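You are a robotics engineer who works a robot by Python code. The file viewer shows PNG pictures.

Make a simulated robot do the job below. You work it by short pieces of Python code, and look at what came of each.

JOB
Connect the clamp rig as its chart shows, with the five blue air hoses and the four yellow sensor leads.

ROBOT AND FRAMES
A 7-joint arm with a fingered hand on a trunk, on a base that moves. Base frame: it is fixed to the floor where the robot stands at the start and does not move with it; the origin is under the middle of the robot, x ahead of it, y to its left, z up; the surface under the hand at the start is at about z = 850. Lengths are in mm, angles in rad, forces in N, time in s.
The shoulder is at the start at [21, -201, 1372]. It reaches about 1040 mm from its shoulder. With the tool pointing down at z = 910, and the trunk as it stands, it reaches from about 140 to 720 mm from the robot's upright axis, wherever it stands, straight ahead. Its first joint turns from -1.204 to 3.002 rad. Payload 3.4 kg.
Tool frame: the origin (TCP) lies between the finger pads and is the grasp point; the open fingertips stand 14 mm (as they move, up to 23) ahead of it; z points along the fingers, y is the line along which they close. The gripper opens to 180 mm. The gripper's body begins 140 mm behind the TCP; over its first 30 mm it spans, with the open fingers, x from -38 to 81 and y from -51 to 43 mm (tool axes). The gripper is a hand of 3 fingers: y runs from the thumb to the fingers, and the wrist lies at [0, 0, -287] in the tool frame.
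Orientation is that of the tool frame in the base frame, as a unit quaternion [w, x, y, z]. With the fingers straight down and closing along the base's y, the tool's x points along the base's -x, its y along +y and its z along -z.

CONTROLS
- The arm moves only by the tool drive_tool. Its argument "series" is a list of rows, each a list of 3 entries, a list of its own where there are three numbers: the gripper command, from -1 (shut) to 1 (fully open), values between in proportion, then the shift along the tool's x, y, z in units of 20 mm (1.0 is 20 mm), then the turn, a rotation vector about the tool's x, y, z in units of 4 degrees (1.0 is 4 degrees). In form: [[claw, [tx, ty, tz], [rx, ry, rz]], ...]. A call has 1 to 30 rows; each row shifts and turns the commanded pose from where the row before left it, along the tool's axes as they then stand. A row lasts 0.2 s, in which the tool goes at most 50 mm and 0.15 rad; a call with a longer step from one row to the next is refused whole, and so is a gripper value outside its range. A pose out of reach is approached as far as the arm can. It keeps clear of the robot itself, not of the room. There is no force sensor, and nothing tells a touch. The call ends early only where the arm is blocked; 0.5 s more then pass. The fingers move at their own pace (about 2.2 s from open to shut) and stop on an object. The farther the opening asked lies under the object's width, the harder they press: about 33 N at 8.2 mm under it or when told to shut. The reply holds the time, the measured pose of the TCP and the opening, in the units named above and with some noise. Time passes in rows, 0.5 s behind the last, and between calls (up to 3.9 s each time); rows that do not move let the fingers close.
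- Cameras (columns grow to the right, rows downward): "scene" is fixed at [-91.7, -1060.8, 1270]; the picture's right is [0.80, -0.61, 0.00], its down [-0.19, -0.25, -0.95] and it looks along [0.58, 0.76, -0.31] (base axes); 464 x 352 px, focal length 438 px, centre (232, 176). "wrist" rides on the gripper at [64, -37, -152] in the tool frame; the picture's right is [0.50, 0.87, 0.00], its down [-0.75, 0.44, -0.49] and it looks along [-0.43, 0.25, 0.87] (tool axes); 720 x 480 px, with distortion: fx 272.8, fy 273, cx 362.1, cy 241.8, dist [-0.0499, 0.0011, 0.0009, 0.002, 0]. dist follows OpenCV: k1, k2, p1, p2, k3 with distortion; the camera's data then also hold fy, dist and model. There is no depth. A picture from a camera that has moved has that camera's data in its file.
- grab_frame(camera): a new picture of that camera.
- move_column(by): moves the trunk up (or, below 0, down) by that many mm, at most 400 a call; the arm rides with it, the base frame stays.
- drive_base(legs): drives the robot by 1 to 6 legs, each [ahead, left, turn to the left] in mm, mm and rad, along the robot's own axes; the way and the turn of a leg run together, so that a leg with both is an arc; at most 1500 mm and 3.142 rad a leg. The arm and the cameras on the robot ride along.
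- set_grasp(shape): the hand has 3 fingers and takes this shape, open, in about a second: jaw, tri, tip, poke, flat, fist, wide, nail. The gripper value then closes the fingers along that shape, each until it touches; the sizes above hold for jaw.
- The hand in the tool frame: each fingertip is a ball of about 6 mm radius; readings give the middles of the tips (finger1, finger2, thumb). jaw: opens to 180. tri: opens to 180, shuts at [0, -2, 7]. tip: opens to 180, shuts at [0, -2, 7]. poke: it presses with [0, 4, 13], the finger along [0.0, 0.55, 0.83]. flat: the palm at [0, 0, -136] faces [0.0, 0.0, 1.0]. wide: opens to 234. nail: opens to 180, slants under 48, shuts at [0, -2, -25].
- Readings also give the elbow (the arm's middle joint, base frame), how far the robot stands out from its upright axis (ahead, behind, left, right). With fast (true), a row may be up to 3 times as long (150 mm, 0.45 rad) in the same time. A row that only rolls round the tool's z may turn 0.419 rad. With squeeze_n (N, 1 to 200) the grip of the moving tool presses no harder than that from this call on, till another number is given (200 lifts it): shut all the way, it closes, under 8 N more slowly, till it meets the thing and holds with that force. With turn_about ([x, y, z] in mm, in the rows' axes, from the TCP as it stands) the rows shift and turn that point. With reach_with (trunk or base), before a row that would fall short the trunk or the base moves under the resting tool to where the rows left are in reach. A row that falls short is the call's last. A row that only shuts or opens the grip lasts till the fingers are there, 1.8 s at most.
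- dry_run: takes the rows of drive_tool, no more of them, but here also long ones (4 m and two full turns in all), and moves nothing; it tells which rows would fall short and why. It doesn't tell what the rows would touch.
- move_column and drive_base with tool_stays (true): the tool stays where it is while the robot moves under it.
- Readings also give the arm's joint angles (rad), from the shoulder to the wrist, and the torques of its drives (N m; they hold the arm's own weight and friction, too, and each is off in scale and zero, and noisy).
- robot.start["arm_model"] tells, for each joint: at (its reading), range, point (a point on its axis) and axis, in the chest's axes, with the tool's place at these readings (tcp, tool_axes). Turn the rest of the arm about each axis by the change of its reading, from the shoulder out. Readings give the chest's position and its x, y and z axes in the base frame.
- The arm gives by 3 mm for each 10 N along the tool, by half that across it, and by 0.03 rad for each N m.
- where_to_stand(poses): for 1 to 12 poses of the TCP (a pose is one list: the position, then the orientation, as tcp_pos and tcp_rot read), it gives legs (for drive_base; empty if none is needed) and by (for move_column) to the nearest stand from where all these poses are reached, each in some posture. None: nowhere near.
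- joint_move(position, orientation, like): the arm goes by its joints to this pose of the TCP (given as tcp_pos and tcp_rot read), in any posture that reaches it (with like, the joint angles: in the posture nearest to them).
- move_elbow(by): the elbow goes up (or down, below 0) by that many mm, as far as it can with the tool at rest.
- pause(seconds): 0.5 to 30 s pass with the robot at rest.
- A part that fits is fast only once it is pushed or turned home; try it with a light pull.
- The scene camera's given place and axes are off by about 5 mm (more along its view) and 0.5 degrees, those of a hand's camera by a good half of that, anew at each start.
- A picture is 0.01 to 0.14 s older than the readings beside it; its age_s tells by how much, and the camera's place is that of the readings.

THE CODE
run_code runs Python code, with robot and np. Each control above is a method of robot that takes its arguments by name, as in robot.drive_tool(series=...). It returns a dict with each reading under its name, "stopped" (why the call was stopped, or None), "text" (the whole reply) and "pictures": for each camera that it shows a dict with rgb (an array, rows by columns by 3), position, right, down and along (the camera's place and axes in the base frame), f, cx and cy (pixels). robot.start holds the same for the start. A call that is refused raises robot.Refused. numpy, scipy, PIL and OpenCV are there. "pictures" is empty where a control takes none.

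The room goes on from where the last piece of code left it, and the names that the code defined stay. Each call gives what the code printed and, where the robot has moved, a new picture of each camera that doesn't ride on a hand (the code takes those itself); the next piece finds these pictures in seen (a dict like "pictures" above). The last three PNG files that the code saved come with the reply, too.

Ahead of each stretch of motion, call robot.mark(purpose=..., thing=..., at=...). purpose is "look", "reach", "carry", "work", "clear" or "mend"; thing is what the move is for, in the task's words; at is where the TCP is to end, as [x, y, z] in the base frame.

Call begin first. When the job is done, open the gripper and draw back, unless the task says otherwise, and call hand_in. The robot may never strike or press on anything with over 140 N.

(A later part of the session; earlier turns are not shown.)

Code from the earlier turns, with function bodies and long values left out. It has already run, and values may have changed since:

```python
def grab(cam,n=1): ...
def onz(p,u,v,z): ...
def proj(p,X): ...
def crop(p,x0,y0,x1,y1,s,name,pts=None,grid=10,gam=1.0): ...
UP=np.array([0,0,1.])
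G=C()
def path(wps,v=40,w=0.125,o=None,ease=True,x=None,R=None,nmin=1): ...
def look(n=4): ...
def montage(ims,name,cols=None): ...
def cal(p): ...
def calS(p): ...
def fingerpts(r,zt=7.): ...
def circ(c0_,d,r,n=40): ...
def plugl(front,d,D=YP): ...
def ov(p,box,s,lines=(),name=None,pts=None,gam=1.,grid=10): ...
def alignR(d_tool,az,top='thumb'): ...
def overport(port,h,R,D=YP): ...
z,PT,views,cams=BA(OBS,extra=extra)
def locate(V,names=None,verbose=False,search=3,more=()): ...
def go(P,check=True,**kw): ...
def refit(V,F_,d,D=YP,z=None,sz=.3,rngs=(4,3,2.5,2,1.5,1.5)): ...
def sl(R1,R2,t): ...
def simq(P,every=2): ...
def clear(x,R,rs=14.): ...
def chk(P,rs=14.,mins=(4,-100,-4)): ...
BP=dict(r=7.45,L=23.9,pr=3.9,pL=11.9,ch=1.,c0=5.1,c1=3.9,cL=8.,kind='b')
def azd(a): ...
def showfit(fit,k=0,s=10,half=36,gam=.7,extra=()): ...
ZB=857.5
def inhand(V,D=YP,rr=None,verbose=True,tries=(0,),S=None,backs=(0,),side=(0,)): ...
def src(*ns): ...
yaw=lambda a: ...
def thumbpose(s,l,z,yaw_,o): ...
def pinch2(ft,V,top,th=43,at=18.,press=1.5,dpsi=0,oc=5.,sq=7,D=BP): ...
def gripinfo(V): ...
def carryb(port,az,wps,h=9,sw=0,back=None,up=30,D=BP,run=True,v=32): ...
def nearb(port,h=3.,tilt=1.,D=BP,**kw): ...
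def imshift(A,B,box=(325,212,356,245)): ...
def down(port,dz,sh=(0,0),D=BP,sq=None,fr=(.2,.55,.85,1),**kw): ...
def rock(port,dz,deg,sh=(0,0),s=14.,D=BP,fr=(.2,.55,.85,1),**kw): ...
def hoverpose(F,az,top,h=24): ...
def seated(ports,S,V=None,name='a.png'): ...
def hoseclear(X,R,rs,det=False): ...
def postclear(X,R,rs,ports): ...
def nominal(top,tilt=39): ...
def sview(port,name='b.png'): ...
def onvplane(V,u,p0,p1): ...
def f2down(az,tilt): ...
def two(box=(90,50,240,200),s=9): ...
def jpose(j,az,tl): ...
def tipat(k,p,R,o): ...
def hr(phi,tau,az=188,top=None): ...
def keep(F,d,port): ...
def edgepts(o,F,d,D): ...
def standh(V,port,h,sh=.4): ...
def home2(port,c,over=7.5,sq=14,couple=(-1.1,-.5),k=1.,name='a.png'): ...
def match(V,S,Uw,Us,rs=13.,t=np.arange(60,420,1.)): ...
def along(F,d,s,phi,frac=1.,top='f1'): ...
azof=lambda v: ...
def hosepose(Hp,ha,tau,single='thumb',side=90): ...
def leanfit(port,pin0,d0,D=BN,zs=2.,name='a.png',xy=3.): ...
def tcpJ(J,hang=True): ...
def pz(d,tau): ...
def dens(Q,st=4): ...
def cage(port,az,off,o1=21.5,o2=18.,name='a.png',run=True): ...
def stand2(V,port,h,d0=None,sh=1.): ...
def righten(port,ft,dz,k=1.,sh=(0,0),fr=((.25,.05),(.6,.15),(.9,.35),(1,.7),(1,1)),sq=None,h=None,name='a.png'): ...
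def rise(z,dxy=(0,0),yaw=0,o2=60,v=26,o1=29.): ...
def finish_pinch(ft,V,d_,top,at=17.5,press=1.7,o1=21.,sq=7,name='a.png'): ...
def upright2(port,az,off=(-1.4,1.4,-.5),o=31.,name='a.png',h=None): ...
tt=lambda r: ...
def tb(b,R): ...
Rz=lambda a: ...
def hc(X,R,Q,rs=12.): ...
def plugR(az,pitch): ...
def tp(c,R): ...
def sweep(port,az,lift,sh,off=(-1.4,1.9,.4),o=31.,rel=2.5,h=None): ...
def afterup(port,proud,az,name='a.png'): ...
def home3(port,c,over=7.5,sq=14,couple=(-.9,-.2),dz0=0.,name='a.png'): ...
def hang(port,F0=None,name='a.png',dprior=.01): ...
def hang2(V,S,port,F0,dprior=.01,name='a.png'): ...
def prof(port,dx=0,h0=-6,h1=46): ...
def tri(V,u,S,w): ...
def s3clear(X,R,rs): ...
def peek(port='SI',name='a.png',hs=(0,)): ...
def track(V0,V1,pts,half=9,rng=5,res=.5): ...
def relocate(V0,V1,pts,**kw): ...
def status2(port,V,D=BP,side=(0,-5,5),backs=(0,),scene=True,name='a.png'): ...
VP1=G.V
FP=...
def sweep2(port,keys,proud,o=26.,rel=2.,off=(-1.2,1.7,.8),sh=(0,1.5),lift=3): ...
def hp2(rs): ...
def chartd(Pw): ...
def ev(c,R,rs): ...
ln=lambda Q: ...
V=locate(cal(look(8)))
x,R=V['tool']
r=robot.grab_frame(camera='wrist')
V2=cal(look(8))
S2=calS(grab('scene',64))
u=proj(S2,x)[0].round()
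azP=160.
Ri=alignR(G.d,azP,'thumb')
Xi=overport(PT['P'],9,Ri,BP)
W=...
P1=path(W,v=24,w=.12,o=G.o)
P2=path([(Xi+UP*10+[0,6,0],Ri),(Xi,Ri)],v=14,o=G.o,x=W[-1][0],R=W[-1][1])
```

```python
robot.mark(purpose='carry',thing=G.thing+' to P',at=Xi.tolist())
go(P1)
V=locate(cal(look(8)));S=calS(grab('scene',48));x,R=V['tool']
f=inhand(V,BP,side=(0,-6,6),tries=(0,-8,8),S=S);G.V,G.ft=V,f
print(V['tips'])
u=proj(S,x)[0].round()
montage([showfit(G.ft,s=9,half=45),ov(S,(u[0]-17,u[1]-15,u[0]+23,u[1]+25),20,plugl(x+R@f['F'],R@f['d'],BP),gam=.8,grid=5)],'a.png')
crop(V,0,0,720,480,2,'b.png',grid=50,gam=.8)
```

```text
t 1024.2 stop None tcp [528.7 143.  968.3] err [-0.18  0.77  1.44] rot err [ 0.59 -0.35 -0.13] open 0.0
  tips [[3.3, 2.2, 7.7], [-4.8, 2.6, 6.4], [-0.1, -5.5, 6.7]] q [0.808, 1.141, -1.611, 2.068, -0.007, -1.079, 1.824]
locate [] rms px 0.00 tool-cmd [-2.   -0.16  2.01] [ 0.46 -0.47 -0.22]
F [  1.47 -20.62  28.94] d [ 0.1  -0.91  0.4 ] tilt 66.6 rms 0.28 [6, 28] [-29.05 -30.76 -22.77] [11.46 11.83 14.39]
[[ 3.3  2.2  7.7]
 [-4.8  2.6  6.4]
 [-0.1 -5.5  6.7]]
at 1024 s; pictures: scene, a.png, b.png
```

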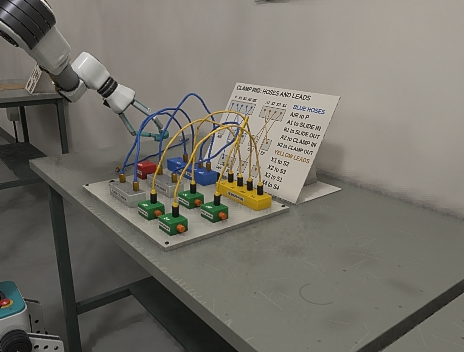

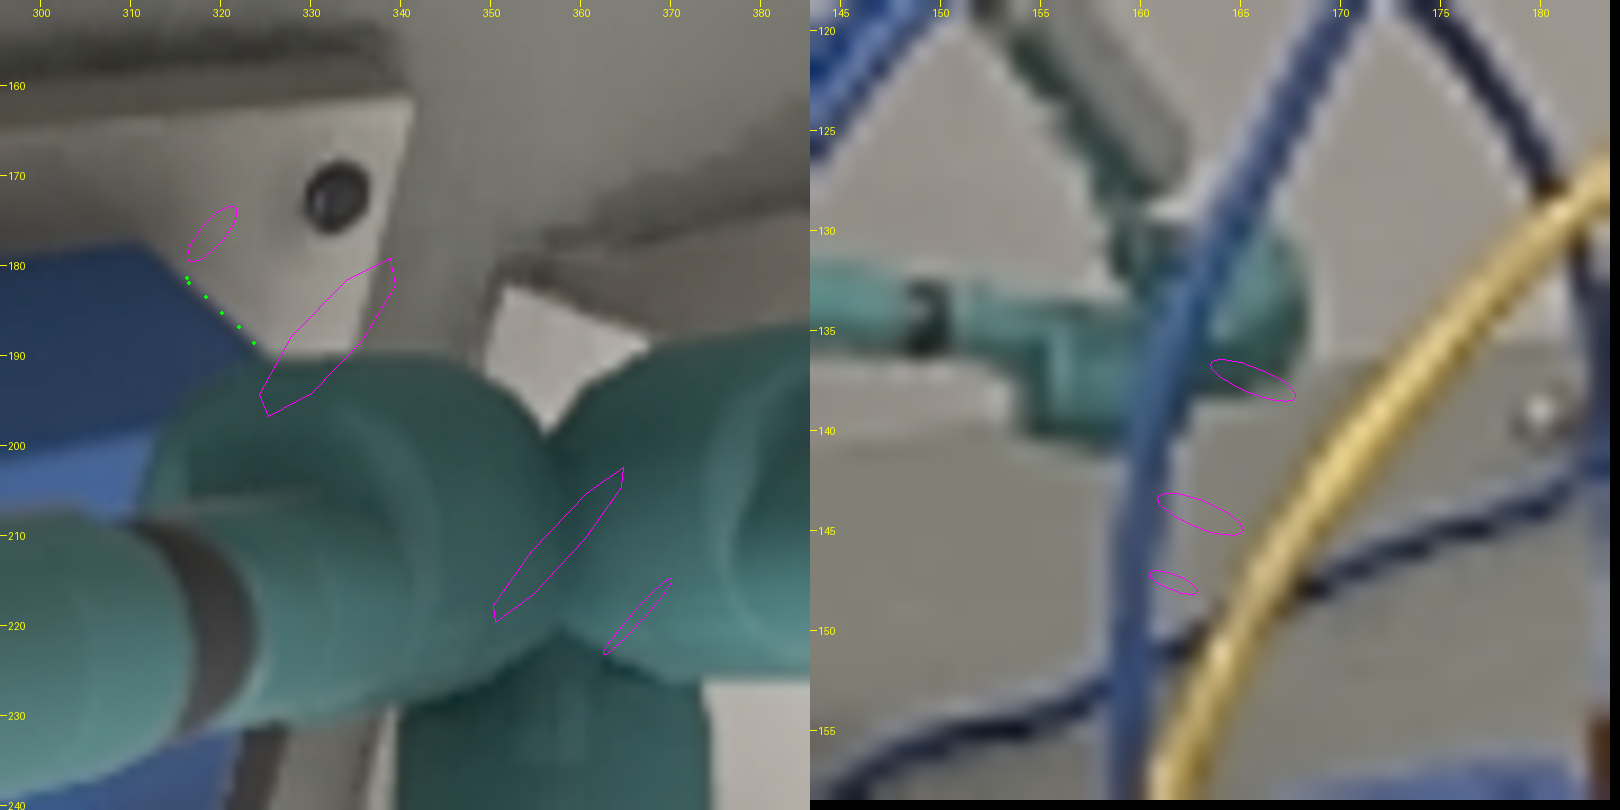

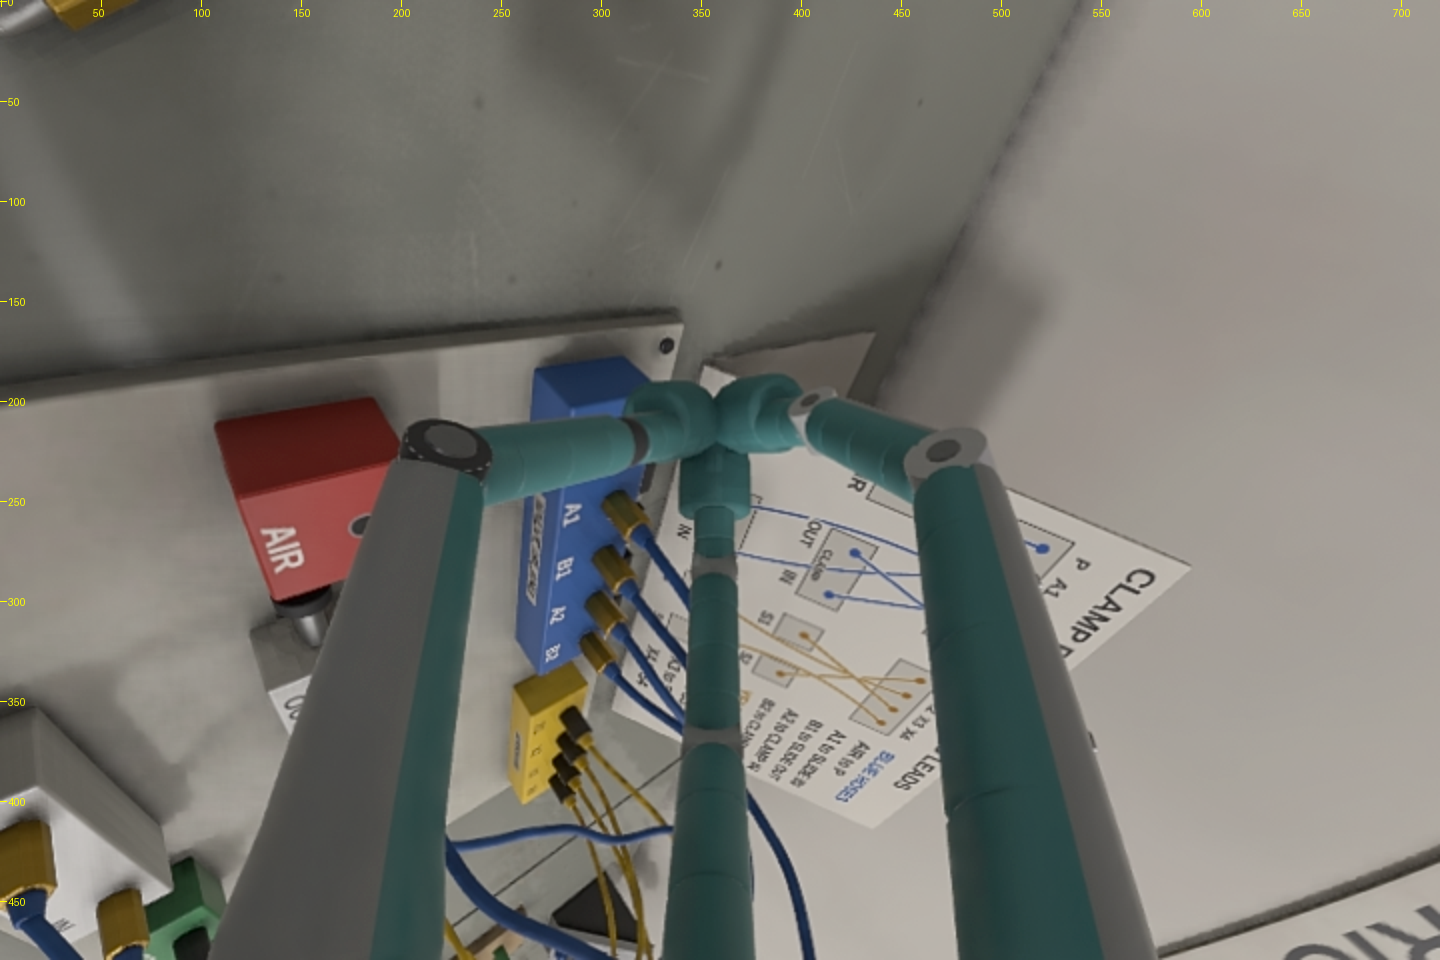

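```python
print(onz(V,42,3,ZB),onz(V,20,8,ZB),onz(V,2,12,ZB),onz(V,65,0,ZB))
S=calS(grab('scene',64));crop(S,85,120,215,190,10,'b.png',gam=.8,grid=5)
crop(V,0,0,120,60,10,'a.png',gam=.7)
```

```text
[410.42 210.3  857.5 ] [402.28 207.53 857.5 ] [395.69 205.49 857.5 ] [418.98 212.61 857.5 ]
at 1024 s; pictures: b.png, a.png
```

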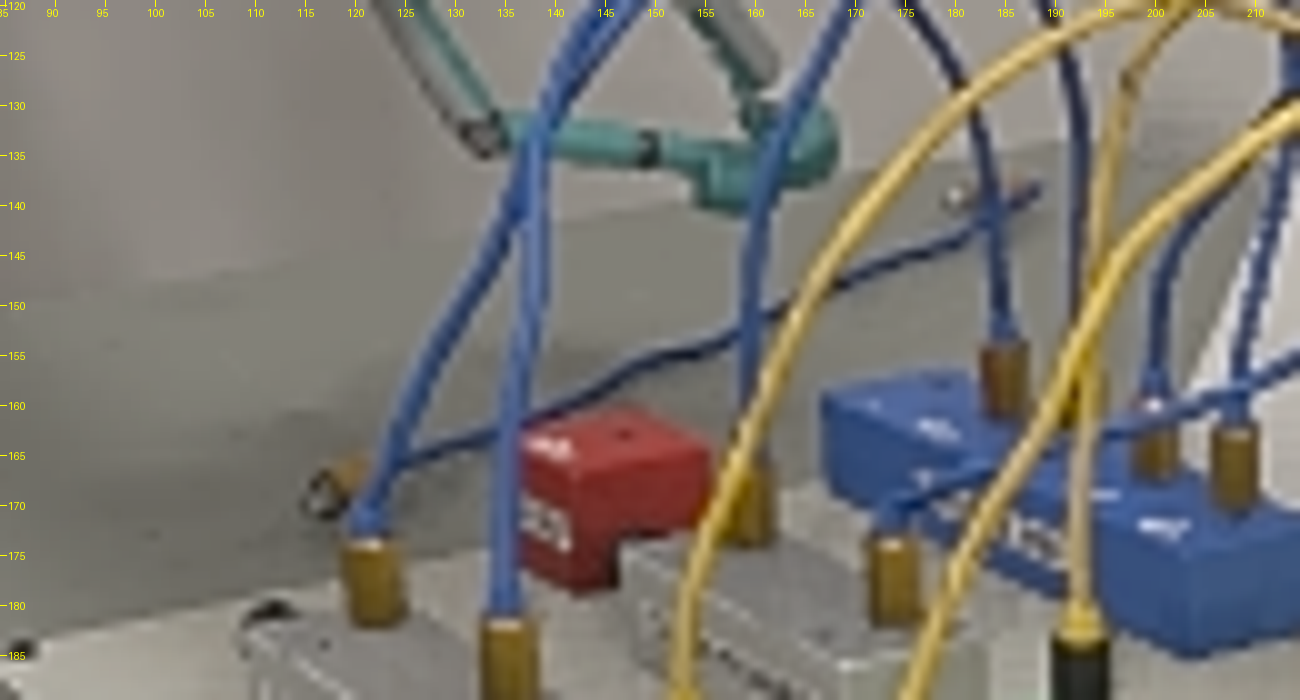

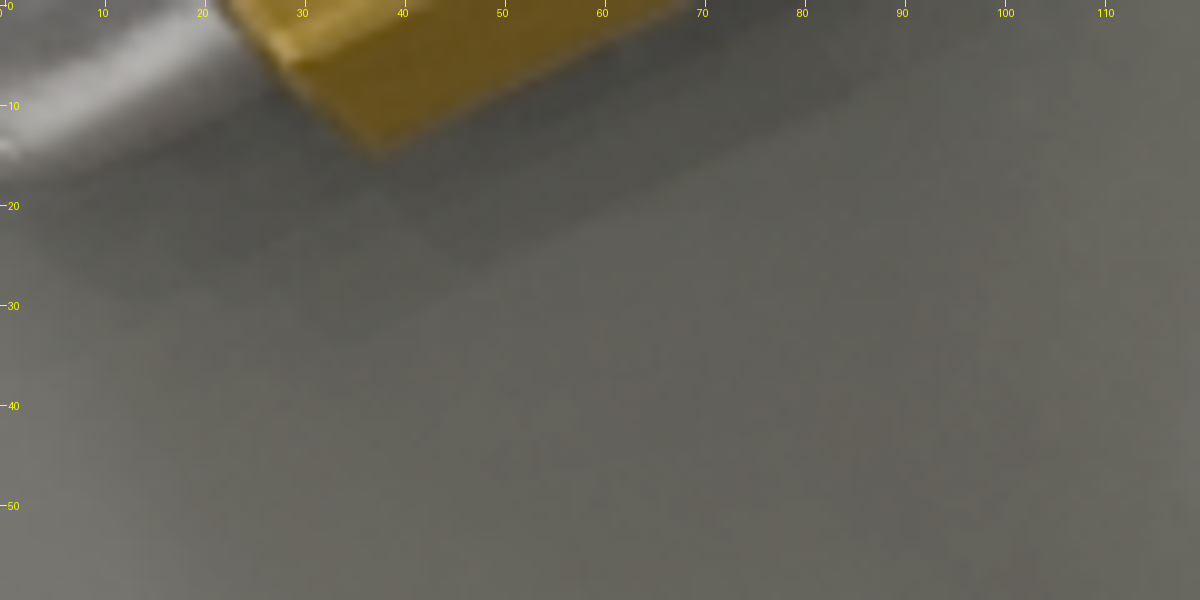

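```python
print(len(G.log),type(G.log[-1]));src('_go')
for e in G.log[-22:]:
    print(str(e)[:420].replace('\n',' '))
```

```text
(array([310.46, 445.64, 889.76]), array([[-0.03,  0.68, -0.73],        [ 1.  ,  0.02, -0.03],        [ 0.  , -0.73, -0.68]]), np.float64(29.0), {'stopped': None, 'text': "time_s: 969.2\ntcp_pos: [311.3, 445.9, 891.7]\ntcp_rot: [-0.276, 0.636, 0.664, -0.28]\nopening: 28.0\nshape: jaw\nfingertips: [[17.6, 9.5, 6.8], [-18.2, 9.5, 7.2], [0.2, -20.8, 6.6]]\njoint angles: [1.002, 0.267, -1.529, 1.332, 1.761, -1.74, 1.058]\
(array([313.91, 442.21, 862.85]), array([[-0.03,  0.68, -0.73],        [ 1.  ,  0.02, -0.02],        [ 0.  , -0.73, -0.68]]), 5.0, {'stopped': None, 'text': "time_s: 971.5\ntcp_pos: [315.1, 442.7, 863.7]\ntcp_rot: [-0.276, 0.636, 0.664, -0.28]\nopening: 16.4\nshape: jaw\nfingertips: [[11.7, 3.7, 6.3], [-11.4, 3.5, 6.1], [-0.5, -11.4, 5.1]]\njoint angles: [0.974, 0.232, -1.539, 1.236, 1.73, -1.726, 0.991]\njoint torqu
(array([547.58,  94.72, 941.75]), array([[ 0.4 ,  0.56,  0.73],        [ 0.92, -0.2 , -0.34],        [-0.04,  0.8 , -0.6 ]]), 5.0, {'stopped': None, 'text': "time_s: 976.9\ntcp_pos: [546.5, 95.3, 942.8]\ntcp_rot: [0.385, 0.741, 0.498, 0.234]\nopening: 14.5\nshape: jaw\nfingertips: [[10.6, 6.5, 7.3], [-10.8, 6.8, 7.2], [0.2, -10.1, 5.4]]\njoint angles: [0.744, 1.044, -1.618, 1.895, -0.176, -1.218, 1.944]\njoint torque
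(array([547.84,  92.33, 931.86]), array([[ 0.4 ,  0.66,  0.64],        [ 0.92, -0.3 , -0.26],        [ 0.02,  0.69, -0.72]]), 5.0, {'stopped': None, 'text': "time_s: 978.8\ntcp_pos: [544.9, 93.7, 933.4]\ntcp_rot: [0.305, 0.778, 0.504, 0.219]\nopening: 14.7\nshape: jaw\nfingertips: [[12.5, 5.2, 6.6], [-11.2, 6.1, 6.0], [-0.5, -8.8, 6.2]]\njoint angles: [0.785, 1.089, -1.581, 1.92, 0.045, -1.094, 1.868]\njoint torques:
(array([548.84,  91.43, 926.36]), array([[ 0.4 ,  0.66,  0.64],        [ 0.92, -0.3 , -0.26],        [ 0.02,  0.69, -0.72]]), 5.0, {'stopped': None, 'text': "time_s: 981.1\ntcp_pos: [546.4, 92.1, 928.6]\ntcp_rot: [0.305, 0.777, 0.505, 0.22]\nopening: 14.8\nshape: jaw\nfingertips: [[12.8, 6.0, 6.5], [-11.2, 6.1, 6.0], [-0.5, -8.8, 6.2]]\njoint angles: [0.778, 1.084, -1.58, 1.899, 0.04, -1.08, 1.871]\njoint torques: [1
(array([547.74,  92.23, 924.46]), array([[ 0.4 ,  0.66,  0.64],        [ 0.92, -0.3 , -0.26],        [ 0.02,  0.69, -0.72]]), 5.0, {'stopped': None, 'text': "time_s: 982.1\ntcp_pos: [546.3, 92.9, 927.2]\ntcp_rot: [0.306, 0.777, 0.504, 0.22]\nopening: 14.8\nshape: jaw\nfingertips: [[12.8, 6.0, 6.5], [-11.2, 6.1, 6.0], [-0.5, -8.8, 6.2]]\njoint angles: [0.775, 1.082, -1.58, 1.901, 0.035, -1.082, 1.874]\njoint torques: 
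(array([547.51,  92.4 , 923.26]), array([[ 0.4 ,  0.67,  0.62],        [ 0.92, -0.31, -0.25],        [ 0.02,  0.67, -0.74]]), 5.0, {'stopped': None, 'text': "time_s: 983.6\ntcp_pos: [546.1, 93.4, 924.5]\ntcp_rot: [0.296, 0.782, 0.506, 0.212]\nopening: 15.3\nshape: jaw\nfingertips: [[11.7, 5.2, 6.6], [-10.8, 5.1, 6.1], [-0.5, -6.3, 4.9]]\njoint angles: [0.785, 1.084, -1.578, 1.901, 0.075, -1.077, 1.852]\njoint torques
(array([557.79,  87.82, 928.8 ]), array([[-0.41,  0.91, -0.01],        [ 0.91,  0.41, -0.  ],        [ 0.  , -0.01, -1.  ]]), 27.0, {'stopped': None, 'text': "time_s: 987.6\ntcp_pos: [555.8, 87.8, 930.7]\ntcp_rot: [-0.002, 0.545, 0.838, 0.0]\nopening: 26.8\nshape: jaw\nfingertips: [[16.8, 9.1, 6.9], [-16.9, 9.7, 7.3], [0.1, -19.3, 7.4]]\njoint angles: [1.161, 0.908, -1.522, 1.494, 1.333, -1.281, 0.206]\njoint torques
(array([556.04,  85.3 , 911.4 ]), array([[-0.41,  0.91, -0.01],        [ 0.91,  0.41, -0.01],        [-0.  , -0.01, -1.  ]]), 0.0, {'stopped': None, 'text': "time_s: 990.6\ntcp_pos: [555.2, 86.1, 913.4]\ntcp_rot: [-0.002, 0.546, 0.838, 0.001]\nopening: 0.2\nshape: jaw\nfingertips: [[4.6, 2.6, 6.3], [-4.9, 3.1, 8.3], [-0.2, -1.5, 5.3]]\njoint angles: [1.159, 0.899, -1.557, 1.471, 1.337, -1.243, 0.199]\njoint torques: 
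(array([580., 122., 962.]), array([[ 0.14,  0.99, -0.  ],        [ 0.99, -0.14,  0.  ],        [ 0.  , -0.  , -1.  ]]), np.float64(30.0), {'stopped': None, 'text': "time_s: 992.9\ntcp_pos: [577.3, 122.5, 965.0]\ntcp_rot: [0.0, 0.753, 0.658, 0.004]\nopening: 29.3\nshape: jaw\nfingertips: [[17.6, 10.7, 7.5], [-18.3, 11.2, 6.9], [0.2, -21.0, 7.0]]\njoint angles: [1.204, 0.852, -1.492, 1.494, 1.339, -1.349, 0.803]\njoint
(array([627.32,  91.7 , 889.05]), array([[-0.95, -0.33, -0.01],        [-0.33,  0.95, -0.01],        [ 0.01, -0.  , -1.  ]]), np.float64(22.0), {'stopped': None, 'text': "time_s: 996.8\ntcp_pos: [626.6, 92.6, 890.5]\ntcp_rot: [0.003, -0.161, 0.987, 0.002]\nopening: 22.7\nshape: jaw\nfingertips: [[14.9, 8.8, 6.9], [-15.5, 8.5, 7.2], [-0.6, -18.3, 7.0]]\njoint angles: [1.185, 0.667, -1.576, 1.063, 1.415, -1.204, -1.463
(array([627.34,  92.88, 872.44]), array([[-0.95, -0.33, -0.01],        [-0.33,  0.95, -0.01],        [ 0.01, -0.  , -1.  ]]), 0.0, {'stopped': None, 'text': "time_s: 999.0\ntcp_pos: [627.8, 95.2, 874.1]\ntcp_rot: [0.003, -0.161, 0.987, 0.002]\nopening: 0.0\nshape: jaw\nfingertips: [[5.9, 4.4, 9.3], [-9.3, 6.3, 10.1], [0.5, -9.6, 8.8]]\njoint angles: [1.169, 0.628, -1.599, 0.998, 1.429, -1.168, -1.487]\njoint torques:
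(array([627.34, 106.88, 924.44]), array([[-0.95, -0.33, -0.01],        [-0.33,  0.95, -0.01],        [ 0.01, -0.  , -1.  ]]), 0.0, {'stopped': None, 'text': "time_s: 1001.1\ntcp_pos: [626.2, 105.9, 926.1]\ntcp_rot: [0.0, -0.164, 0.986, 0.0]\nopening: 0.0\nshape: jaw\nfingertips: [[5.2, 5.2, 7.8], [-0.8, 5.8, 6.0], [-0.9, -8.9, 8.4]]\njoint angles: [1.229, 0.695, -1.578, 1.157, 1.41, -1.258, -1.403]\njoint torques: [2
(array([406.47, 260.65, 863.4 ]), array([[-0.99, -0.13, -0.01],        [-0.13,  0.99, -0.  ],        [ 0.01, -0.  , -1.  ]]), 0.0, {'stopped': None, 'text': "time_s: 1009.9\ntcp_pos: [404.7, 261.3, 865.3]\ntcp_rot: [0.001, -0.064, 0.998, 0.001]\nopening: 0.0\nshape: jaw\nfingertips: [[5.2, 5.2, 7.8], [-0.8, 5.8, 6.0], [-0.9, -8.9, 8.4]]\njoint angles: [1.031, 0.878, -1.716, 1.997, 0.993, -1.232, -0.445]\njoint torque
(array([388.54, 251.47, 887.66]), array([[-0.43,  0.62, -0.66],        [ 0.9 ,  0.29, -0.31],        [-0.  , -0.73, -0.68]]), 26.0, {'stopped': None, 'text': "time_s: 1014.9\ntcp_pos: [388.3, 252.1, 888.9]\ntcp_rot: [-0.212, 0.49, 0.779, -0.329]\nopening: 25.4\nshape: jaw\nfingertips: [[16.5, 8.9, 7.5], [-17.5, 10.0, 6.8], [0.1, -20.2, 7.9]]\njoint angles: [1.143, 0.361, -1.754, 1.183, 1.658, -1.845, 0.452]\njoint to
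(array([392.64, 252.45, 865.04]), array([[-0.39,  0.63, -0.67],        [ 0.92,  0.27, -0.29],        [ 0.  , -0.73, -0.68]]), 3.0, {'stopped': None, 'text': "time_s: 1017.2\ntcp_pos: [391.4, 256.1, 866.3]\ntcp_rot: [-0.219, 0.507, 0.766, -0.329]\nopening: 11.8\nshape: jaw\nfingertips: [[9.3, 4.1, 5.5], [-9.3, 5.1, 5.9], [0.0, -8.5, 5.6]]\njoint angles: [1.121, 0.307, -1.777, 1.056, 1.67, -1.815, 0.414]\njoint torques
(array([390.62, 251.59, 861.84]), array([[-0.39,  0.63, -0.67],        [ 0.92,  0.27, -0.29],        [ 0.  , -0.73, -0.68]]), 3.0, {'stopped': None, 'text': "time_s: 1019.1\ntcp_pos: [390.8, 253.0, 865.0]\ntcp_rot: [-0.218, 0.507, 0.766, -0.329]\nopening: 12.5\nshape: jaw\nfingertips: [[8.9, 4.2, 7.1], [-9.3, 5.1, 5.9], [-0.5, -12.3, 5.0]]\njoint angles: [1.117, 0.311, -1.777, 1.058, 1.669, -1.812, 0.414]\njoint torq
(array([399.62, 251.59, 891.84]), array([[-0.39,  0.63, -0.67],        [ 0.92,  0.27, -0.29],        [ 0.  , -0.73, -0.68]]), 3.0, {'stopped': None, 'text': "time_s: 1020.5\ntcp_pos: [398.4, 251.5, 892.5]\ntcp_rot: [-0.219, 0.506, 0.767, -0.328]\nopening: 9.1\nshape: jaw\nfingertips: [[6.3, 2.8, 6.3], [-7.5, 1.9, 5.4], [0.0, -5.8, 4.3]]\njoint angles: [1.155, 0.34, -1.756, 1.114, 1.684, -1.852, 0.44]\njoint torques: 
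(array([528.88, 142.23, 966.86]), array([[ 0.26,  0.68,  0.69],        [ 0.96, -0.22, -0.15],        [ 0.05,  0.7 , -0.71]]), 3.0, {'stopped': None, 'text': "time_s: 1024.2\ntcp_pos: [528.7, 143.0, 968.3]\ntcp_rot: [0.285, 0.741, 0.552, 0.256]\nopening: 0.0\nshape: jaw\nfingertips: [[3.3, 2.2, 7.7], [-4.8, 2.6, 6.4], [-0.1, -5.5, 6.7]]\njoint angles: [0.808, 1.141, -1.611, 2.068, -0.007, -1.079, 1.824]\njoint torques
at 1024 s; pictures: none, as the robot has not moved
```

```python
Fl=np.array([404.,212,ZB]);azl=219.
Xh,Rh=hoverpose(Fl,azl,'thumb',h=25);Xh=Xh-np.array([-.8,.6,.8])
Pq=path([((490,190,955),sl(G.R,Rh,.4)),(Xh+[12,-2,22],sl(G.R,Rh,.85)),(Xh,Rh)],v=26,w=.13,o=[16,26,27])
chk(Pq,18)
robot.mark(purpose='mend',thing=G.thing+', slipped onto the table',at=Xh.tolist())
go(Pq)
V=locate(cal(look(8)));G.V=V
crop(V,0,0,720,480,2,'b.png',grid=50,gam=.8);ov(V,(320,160,440,280),8,plugl(Fl,azd(azl),BP),'a.png',gam=.7)
```

```text
rows 16 min clearance chart/rig/table [143.16  71.72  21.7 ] [ 0  0 15]
every row is in reach
t 1028.0 stop None tcp [420.1 221.6 889.5] err [ 0.94 -1.43 -0.46] rot err [ 0.52 -0.37 -0.42] open 26.5
  tips [[16.8, 9.6, 8.5], [-16.8, 10.4, 7.1], [-0.2, -19.6, 7.3]] q [1.161, 0.319, -1.82, 1.138, 1.536, -1.862, 0.237]
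locate ['P', 'AIR'] rms px 0.15 tool-cmd [0.07 0.79 0.44] [ 0.48 -0.67 -0.32]
at 1028 s; pictures: scene, b.png, a.png
```

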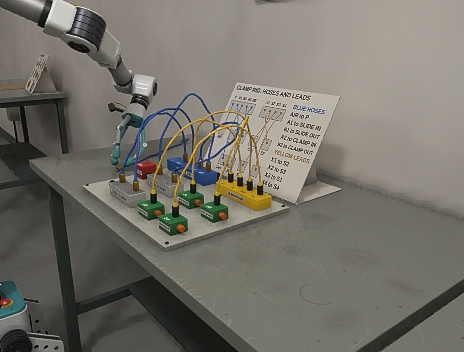

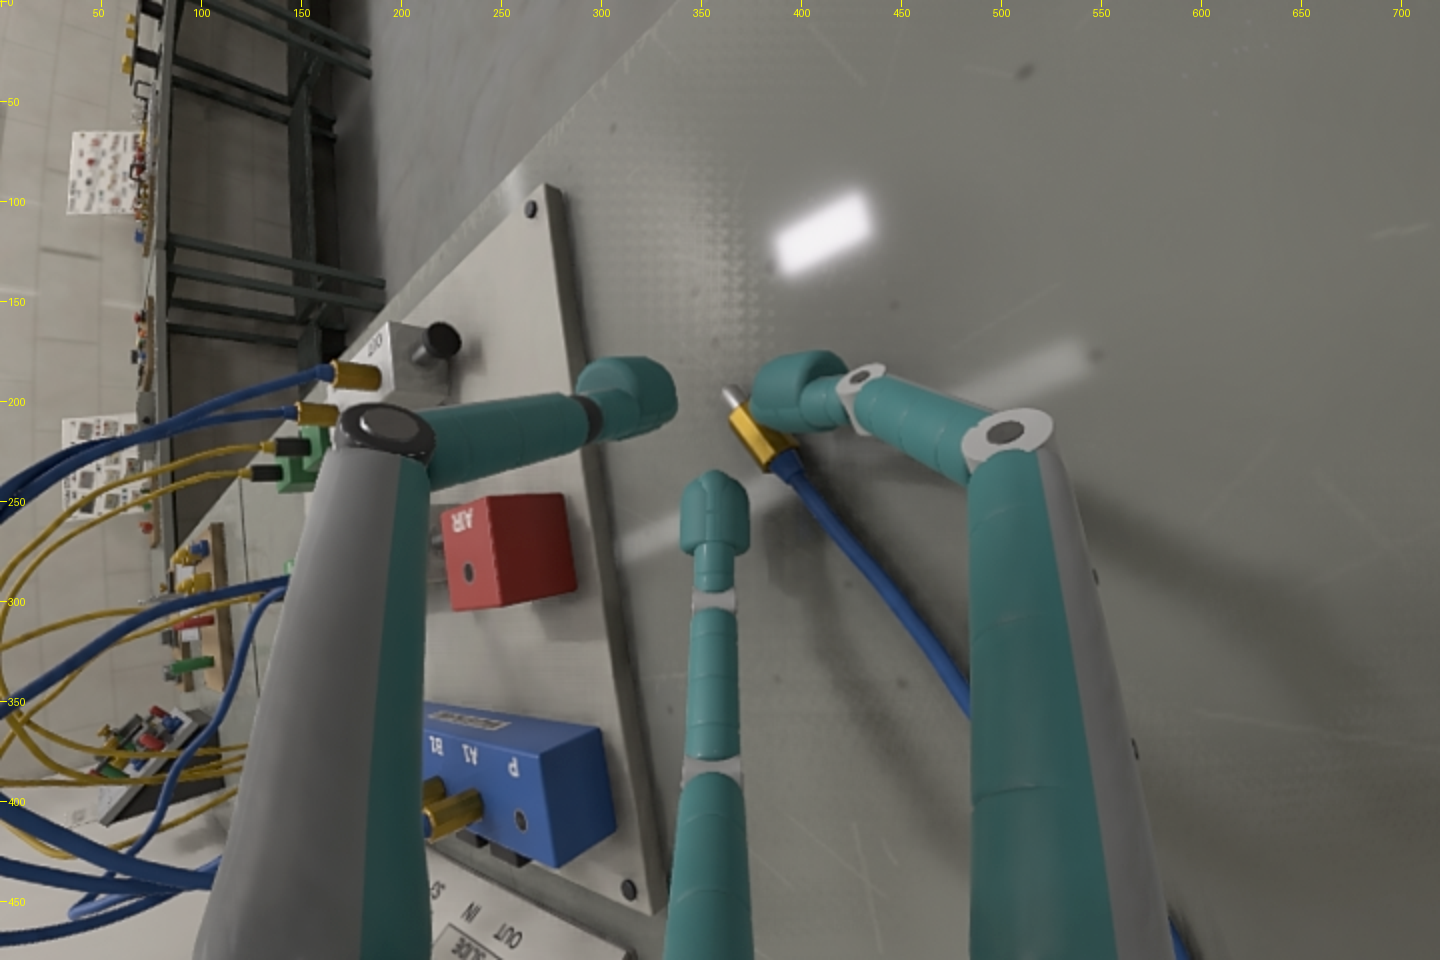

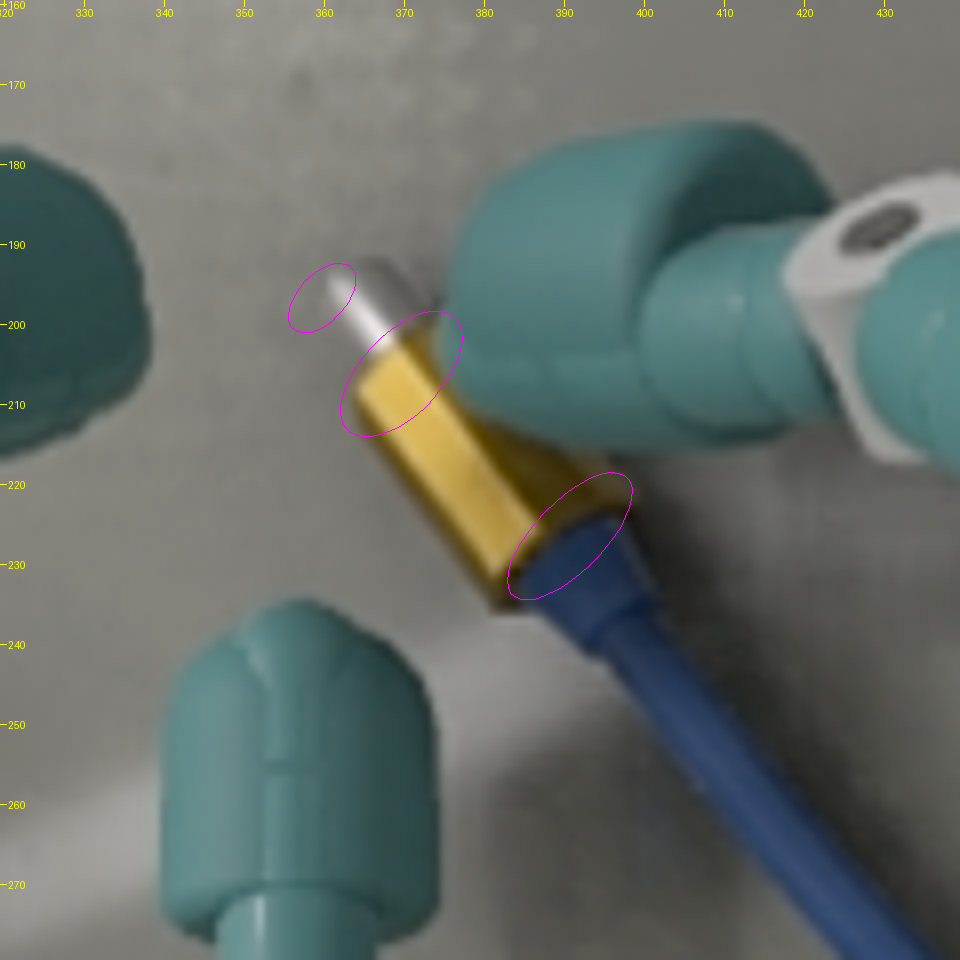

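```python
ft=refit(V,Fl+[-.5,1.5,0],azd(211),BP,z=ZB)
im0=ov(V,(335,175,415,255),9,plugl(ft['F'],ft['d'],BP),None,gam=.7)
assert ft['rms']<.4 and ft['n'][0]>55
V=pinch2(ft,V,'thumb',at=17.5,press=2.6,oc=5.,sq=7)
x,R=V['tool'];print([ (x+R@t).round(1) for t in V['tips']],(x+R@G.F).round(1),V['tips'])
montage([im0,showfit(G.ft,s=8,half=45)],'a.png')
```

```text
F [403.93 214.71 857.4 ] az -148.9 dz -0.04 sd [0.16 0.27 0.31 0.01 0.01] rms 0.39 [78]
t 1030.2 stop None tcp [420.  223.1 865.4] err [ 0.75 -0.09  1.29] rot err [ 0.16 -0.74 -0.13] open 17.2
  tips [[11.1, 3.7, 6.0], [-12.6, 4.5, 5.5], [0.5, -11.0, 5.9]] q [1.11, 0.262, -1.789, 0.941, 1.559, -1.834, 0.225]
locate ['P'] rms px 0.03 tool-cmd [ 2.22 -0.14  0.46] [ 0.24 -0.69 -0.1 ]
F [-1.02 -7.81 21.49] d [-0.   -0.68  0.73] tilt 42.8 rms 0.16 [38] [-19.22 -20.08  -9.27] [12.25 11.77 13.02]
tip radii [11.7 13.4 11. ] plug at tip plane: along top -5.6 side -1.0
[array([414.2, 231.6, 857.7]), array([427.2, 211.8, 857.5]), array([411. , 217.4, 868.4])] [404.1 211.4 855.4] [[ 11.1   3.7   6. ]
 [-12.6   4.5   5.5]
 [  0.5 -11.    5.9]]
at 1030 s; pictures: scene, a.png
```

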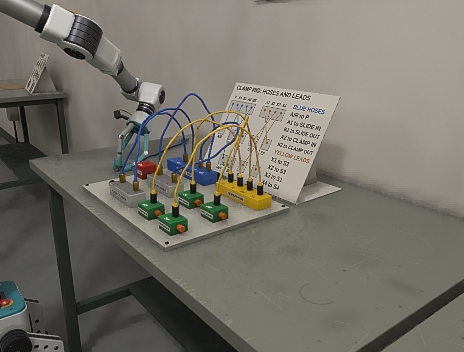

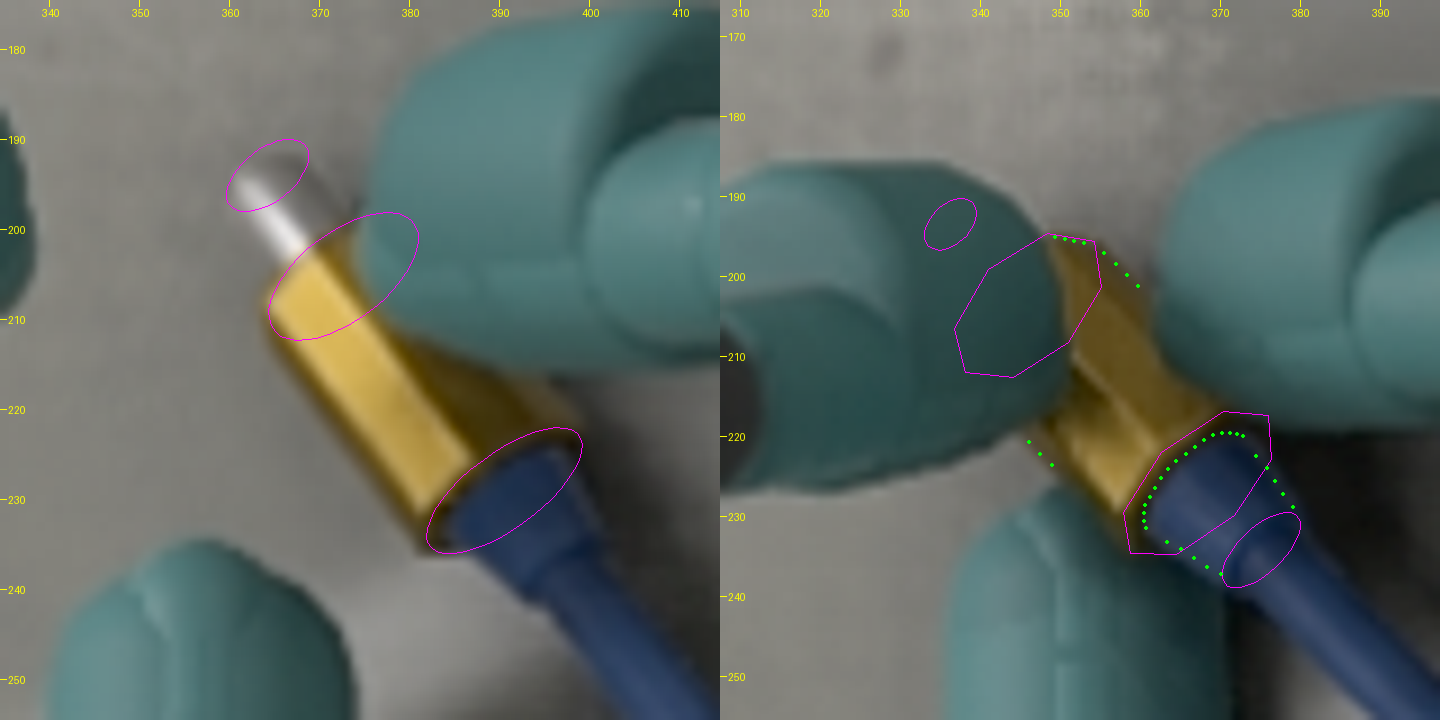

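```python
bt=G.F-G.d*31.7
W=[(tb((462,212,950),plugR(198,34)),plugR(198,34)),(tb((515,160,990),plugR(174,74)),plugR(174,74))]
carryb('P',159,W,h=11,back=(.3,.1),up=16,v=26,run=False)
for x_,R_,o in G.P[::3]+G.P[-1:]:print(x_.round(),{k:min(v) for k,v in hoseclear(x_,R_,12).items()},np.round(clear(x_,R_,12)))
```

```text
rows 20 min clearance chart/rig/table [101.1   23.33   1.32] [19 19  0]
every row is in reach
[420. 224. 868.] {'h1': 247, 'h2': 228, 'h3': 209, 'y3': 409, 'h4': 170} [180. 112.   2.]
[427. 224. 893.] {'h1': 242, 'h2': 223, 'h3': 203, 'y3': 410, 'h4': 164} [183. 112.  27.]
[440. 216. 936.] {'h1': 225, 'h2': 207, 'h3': 184, 'y3': 396, 'h4': 137} [197. 108.  70.]
[457. 203. 960.] {'h1': 211, 'h2': 184, 'h3': 159, 'y3': 369, 'h4': 117} [203. 110.  96.]
[481. 184. 977.] {'h1': 193, 'h2': 155, 'h3': 132, 'y3': 343, 'h4': 98} [196. 105. 111.]
[512. 151. 981.] {'h1': 158, 'h2': 123, 'h3': 99, 'y3': 310, 'h4': 66} [163.  88. 112.]
[549.  94. 955.] {'h1': 95, 'h2': 86, 'h3': 52, 'y3': 262, 'h4': 7} [109.  38.  84.]
[549.  94. 941.] {'h1': 91, 'h2': 90, 'h3': 50, 'y3': 263, 'h4': 9} [102.  25.  71.]
at 1030 s; pictures: scene
```

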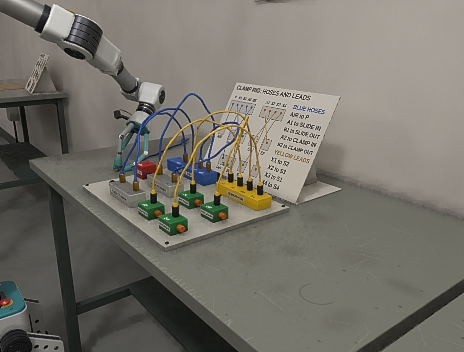

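```python
carryb('P',157,W,h=11,back=(.3,.1),up=16,v=26)
print(G.V['tips'])
```

```text
rows 19 min clearance chart/rig/table [100.73  23.38   1.32] [18 18  0]
every row is in reach
t 1035.0 stop None tcp [548.4  93.4 940.8] err [-0.3  -0.45 -0.38] rot err [ 0.27 -0.75  0.05] open 14.5
  tips [[11.2, 5.1, 7.1], [-11.7, 6.0, 6.1], [-0.8, -8.7, 5.9]] q [0.873, 1.094, -1.66, 1.934, 0.091, -1.108, 1.859]
locate [] rms px 0.00 tool-cmd [-0.66 -1.    1.17] [ 0.33 -0.69 -0.2 ]
F [-1.16 -5.36 21.55] d [-0.04 -0.64  0.76] tilt 40.1 rms 0.26 [33, 45] [-18.23 -18.74  -9.84] [11.77 11.3  12.63]
pin-port [ 1.71 -2.31 13.9 ] (wrist only [ 3.18 -3.36 13.93] ) dir [ 0.04 -0.04 -1.  ]
tip radii [12.3 13.1  8.7] plug at tip plane: along top -6.9 side -0.5
[[ 11.2   5.1   7.1]
 [-11.7   6.    6.1]
 [ -0.8  -8.7   5.9]]
at 1035 s; pictures: scene, a.png, b.png
```

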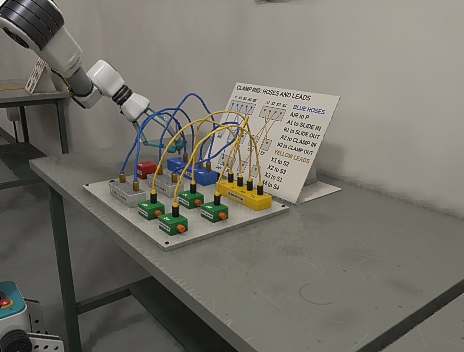

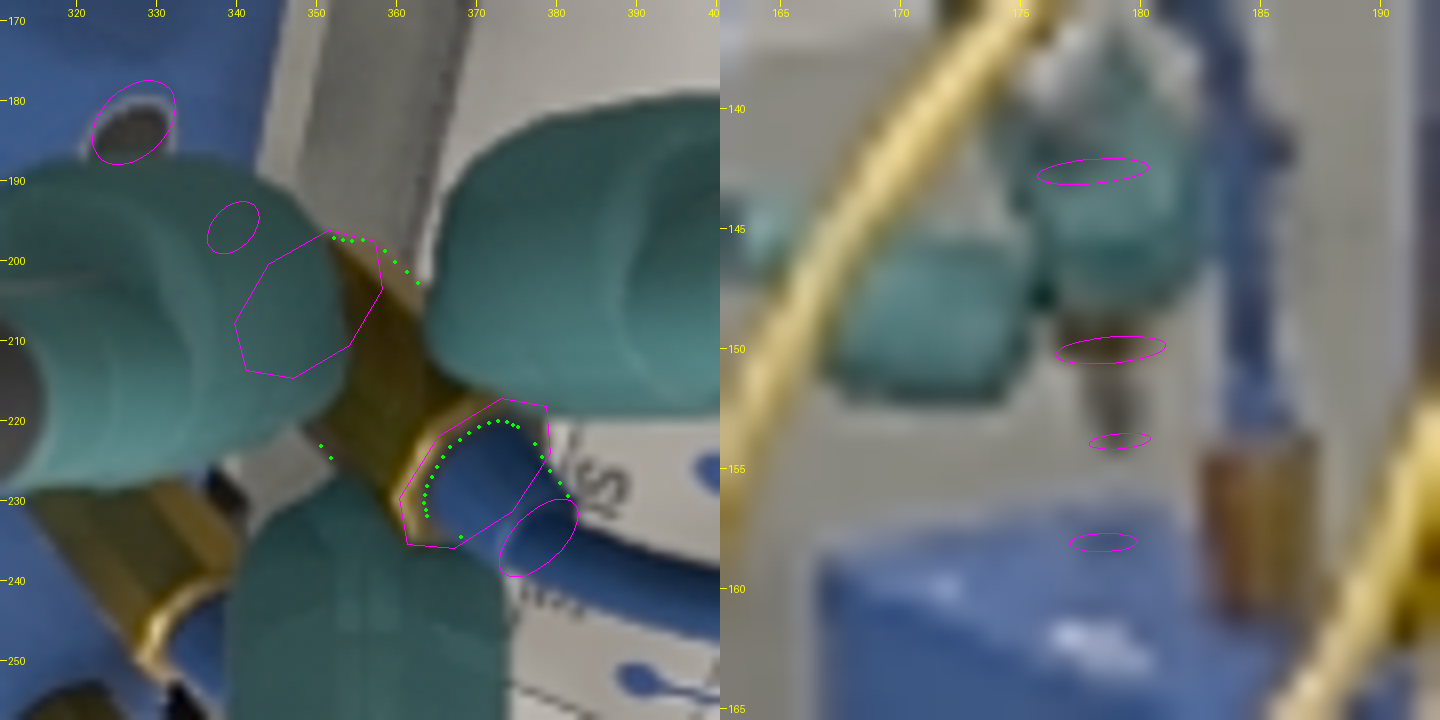

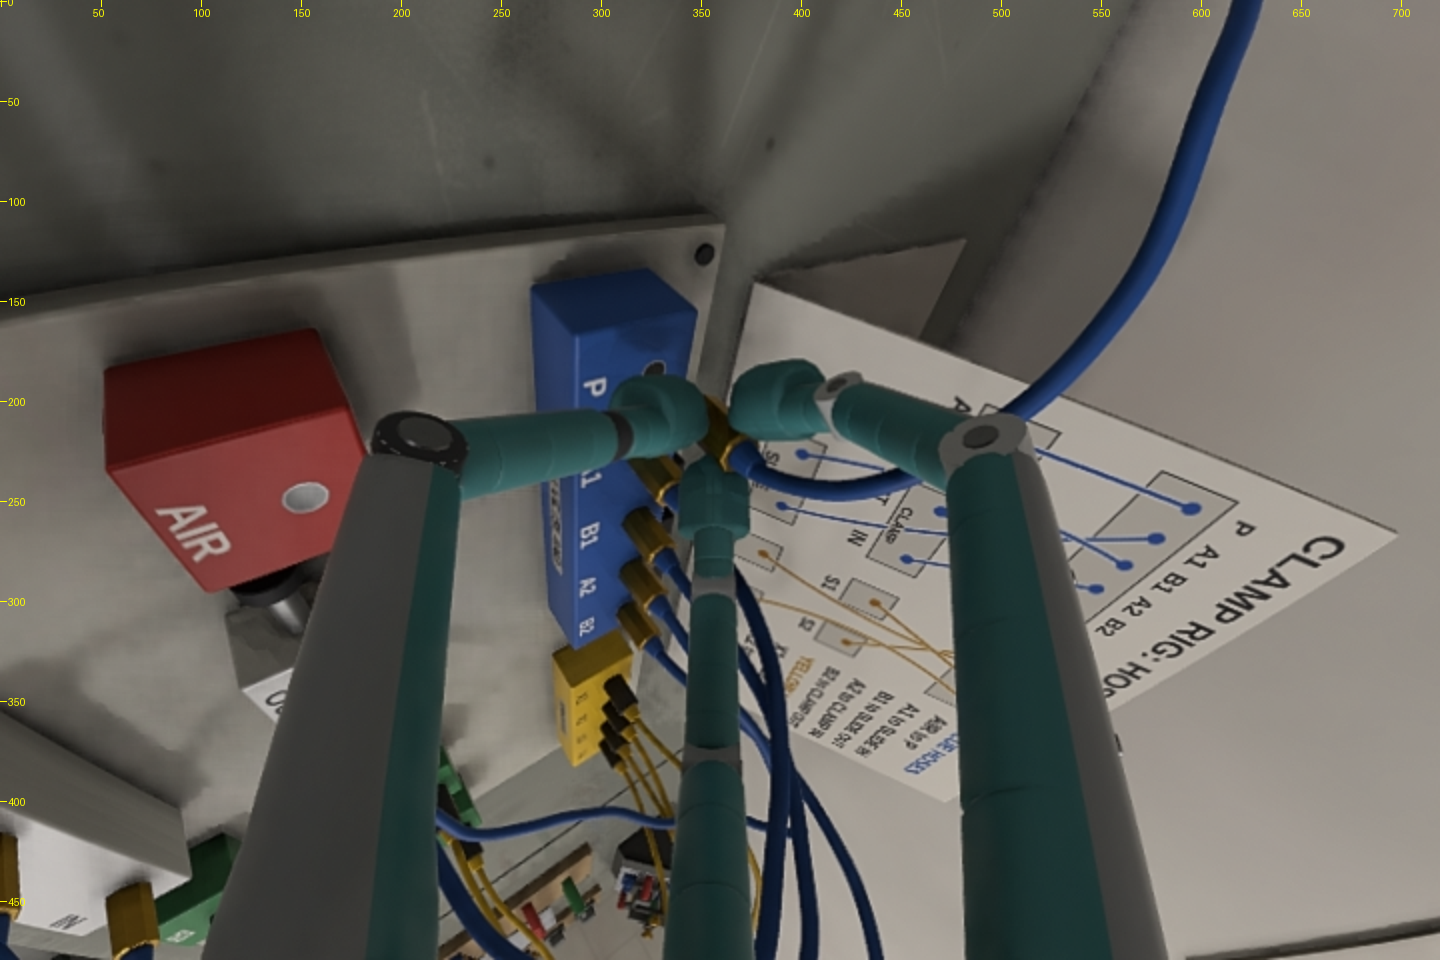

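```python
V1=cal(look(16))
V=relocate(VP1,V1,FP)
status2('P',V)
montage([ov(V,(312,170,342,200),22,[circ(PT['P'],UP,4.3)],gam=.7,grid=5),ov(V,(135,232,170,267),19,[circ(PT['AIR'],UP,4.3)],gam=.7,grid=5)],'b.png')
```

```text
[525. 111. 897.] 0.91 [-0.44 -2.15]
[424.  82. 903.] 0.97 [-1.42 -2.38]
[569. 113. 897.] 0.89 [ 0.9  -3.18]
locate ['scrT0', 'scrT1', 'scrT2'] rms px 0.44 tool-cmd [ 0.47  0.28 -0.41] [ 0.33 -0.58 -0.12]
F [-0.77 -5.13 20.56] d [-0.04 -0.62  0.78] tilt 38.5 rms 0.27 [33, 46] [-17.38 -17.78  -9.25] [11.27 11.68 11.92]
pin-port [ 2.77 -0.65 13.22] (wrist only [ 4.51 -2.22 12.28] ) dir [ 0.07 -0.06 -1.  ]
tip radii [12.3 13.1  8.7] plug at tip plane: along top -5.6 side -0.1
at 1035 s; pictures: a.png, b.png
```

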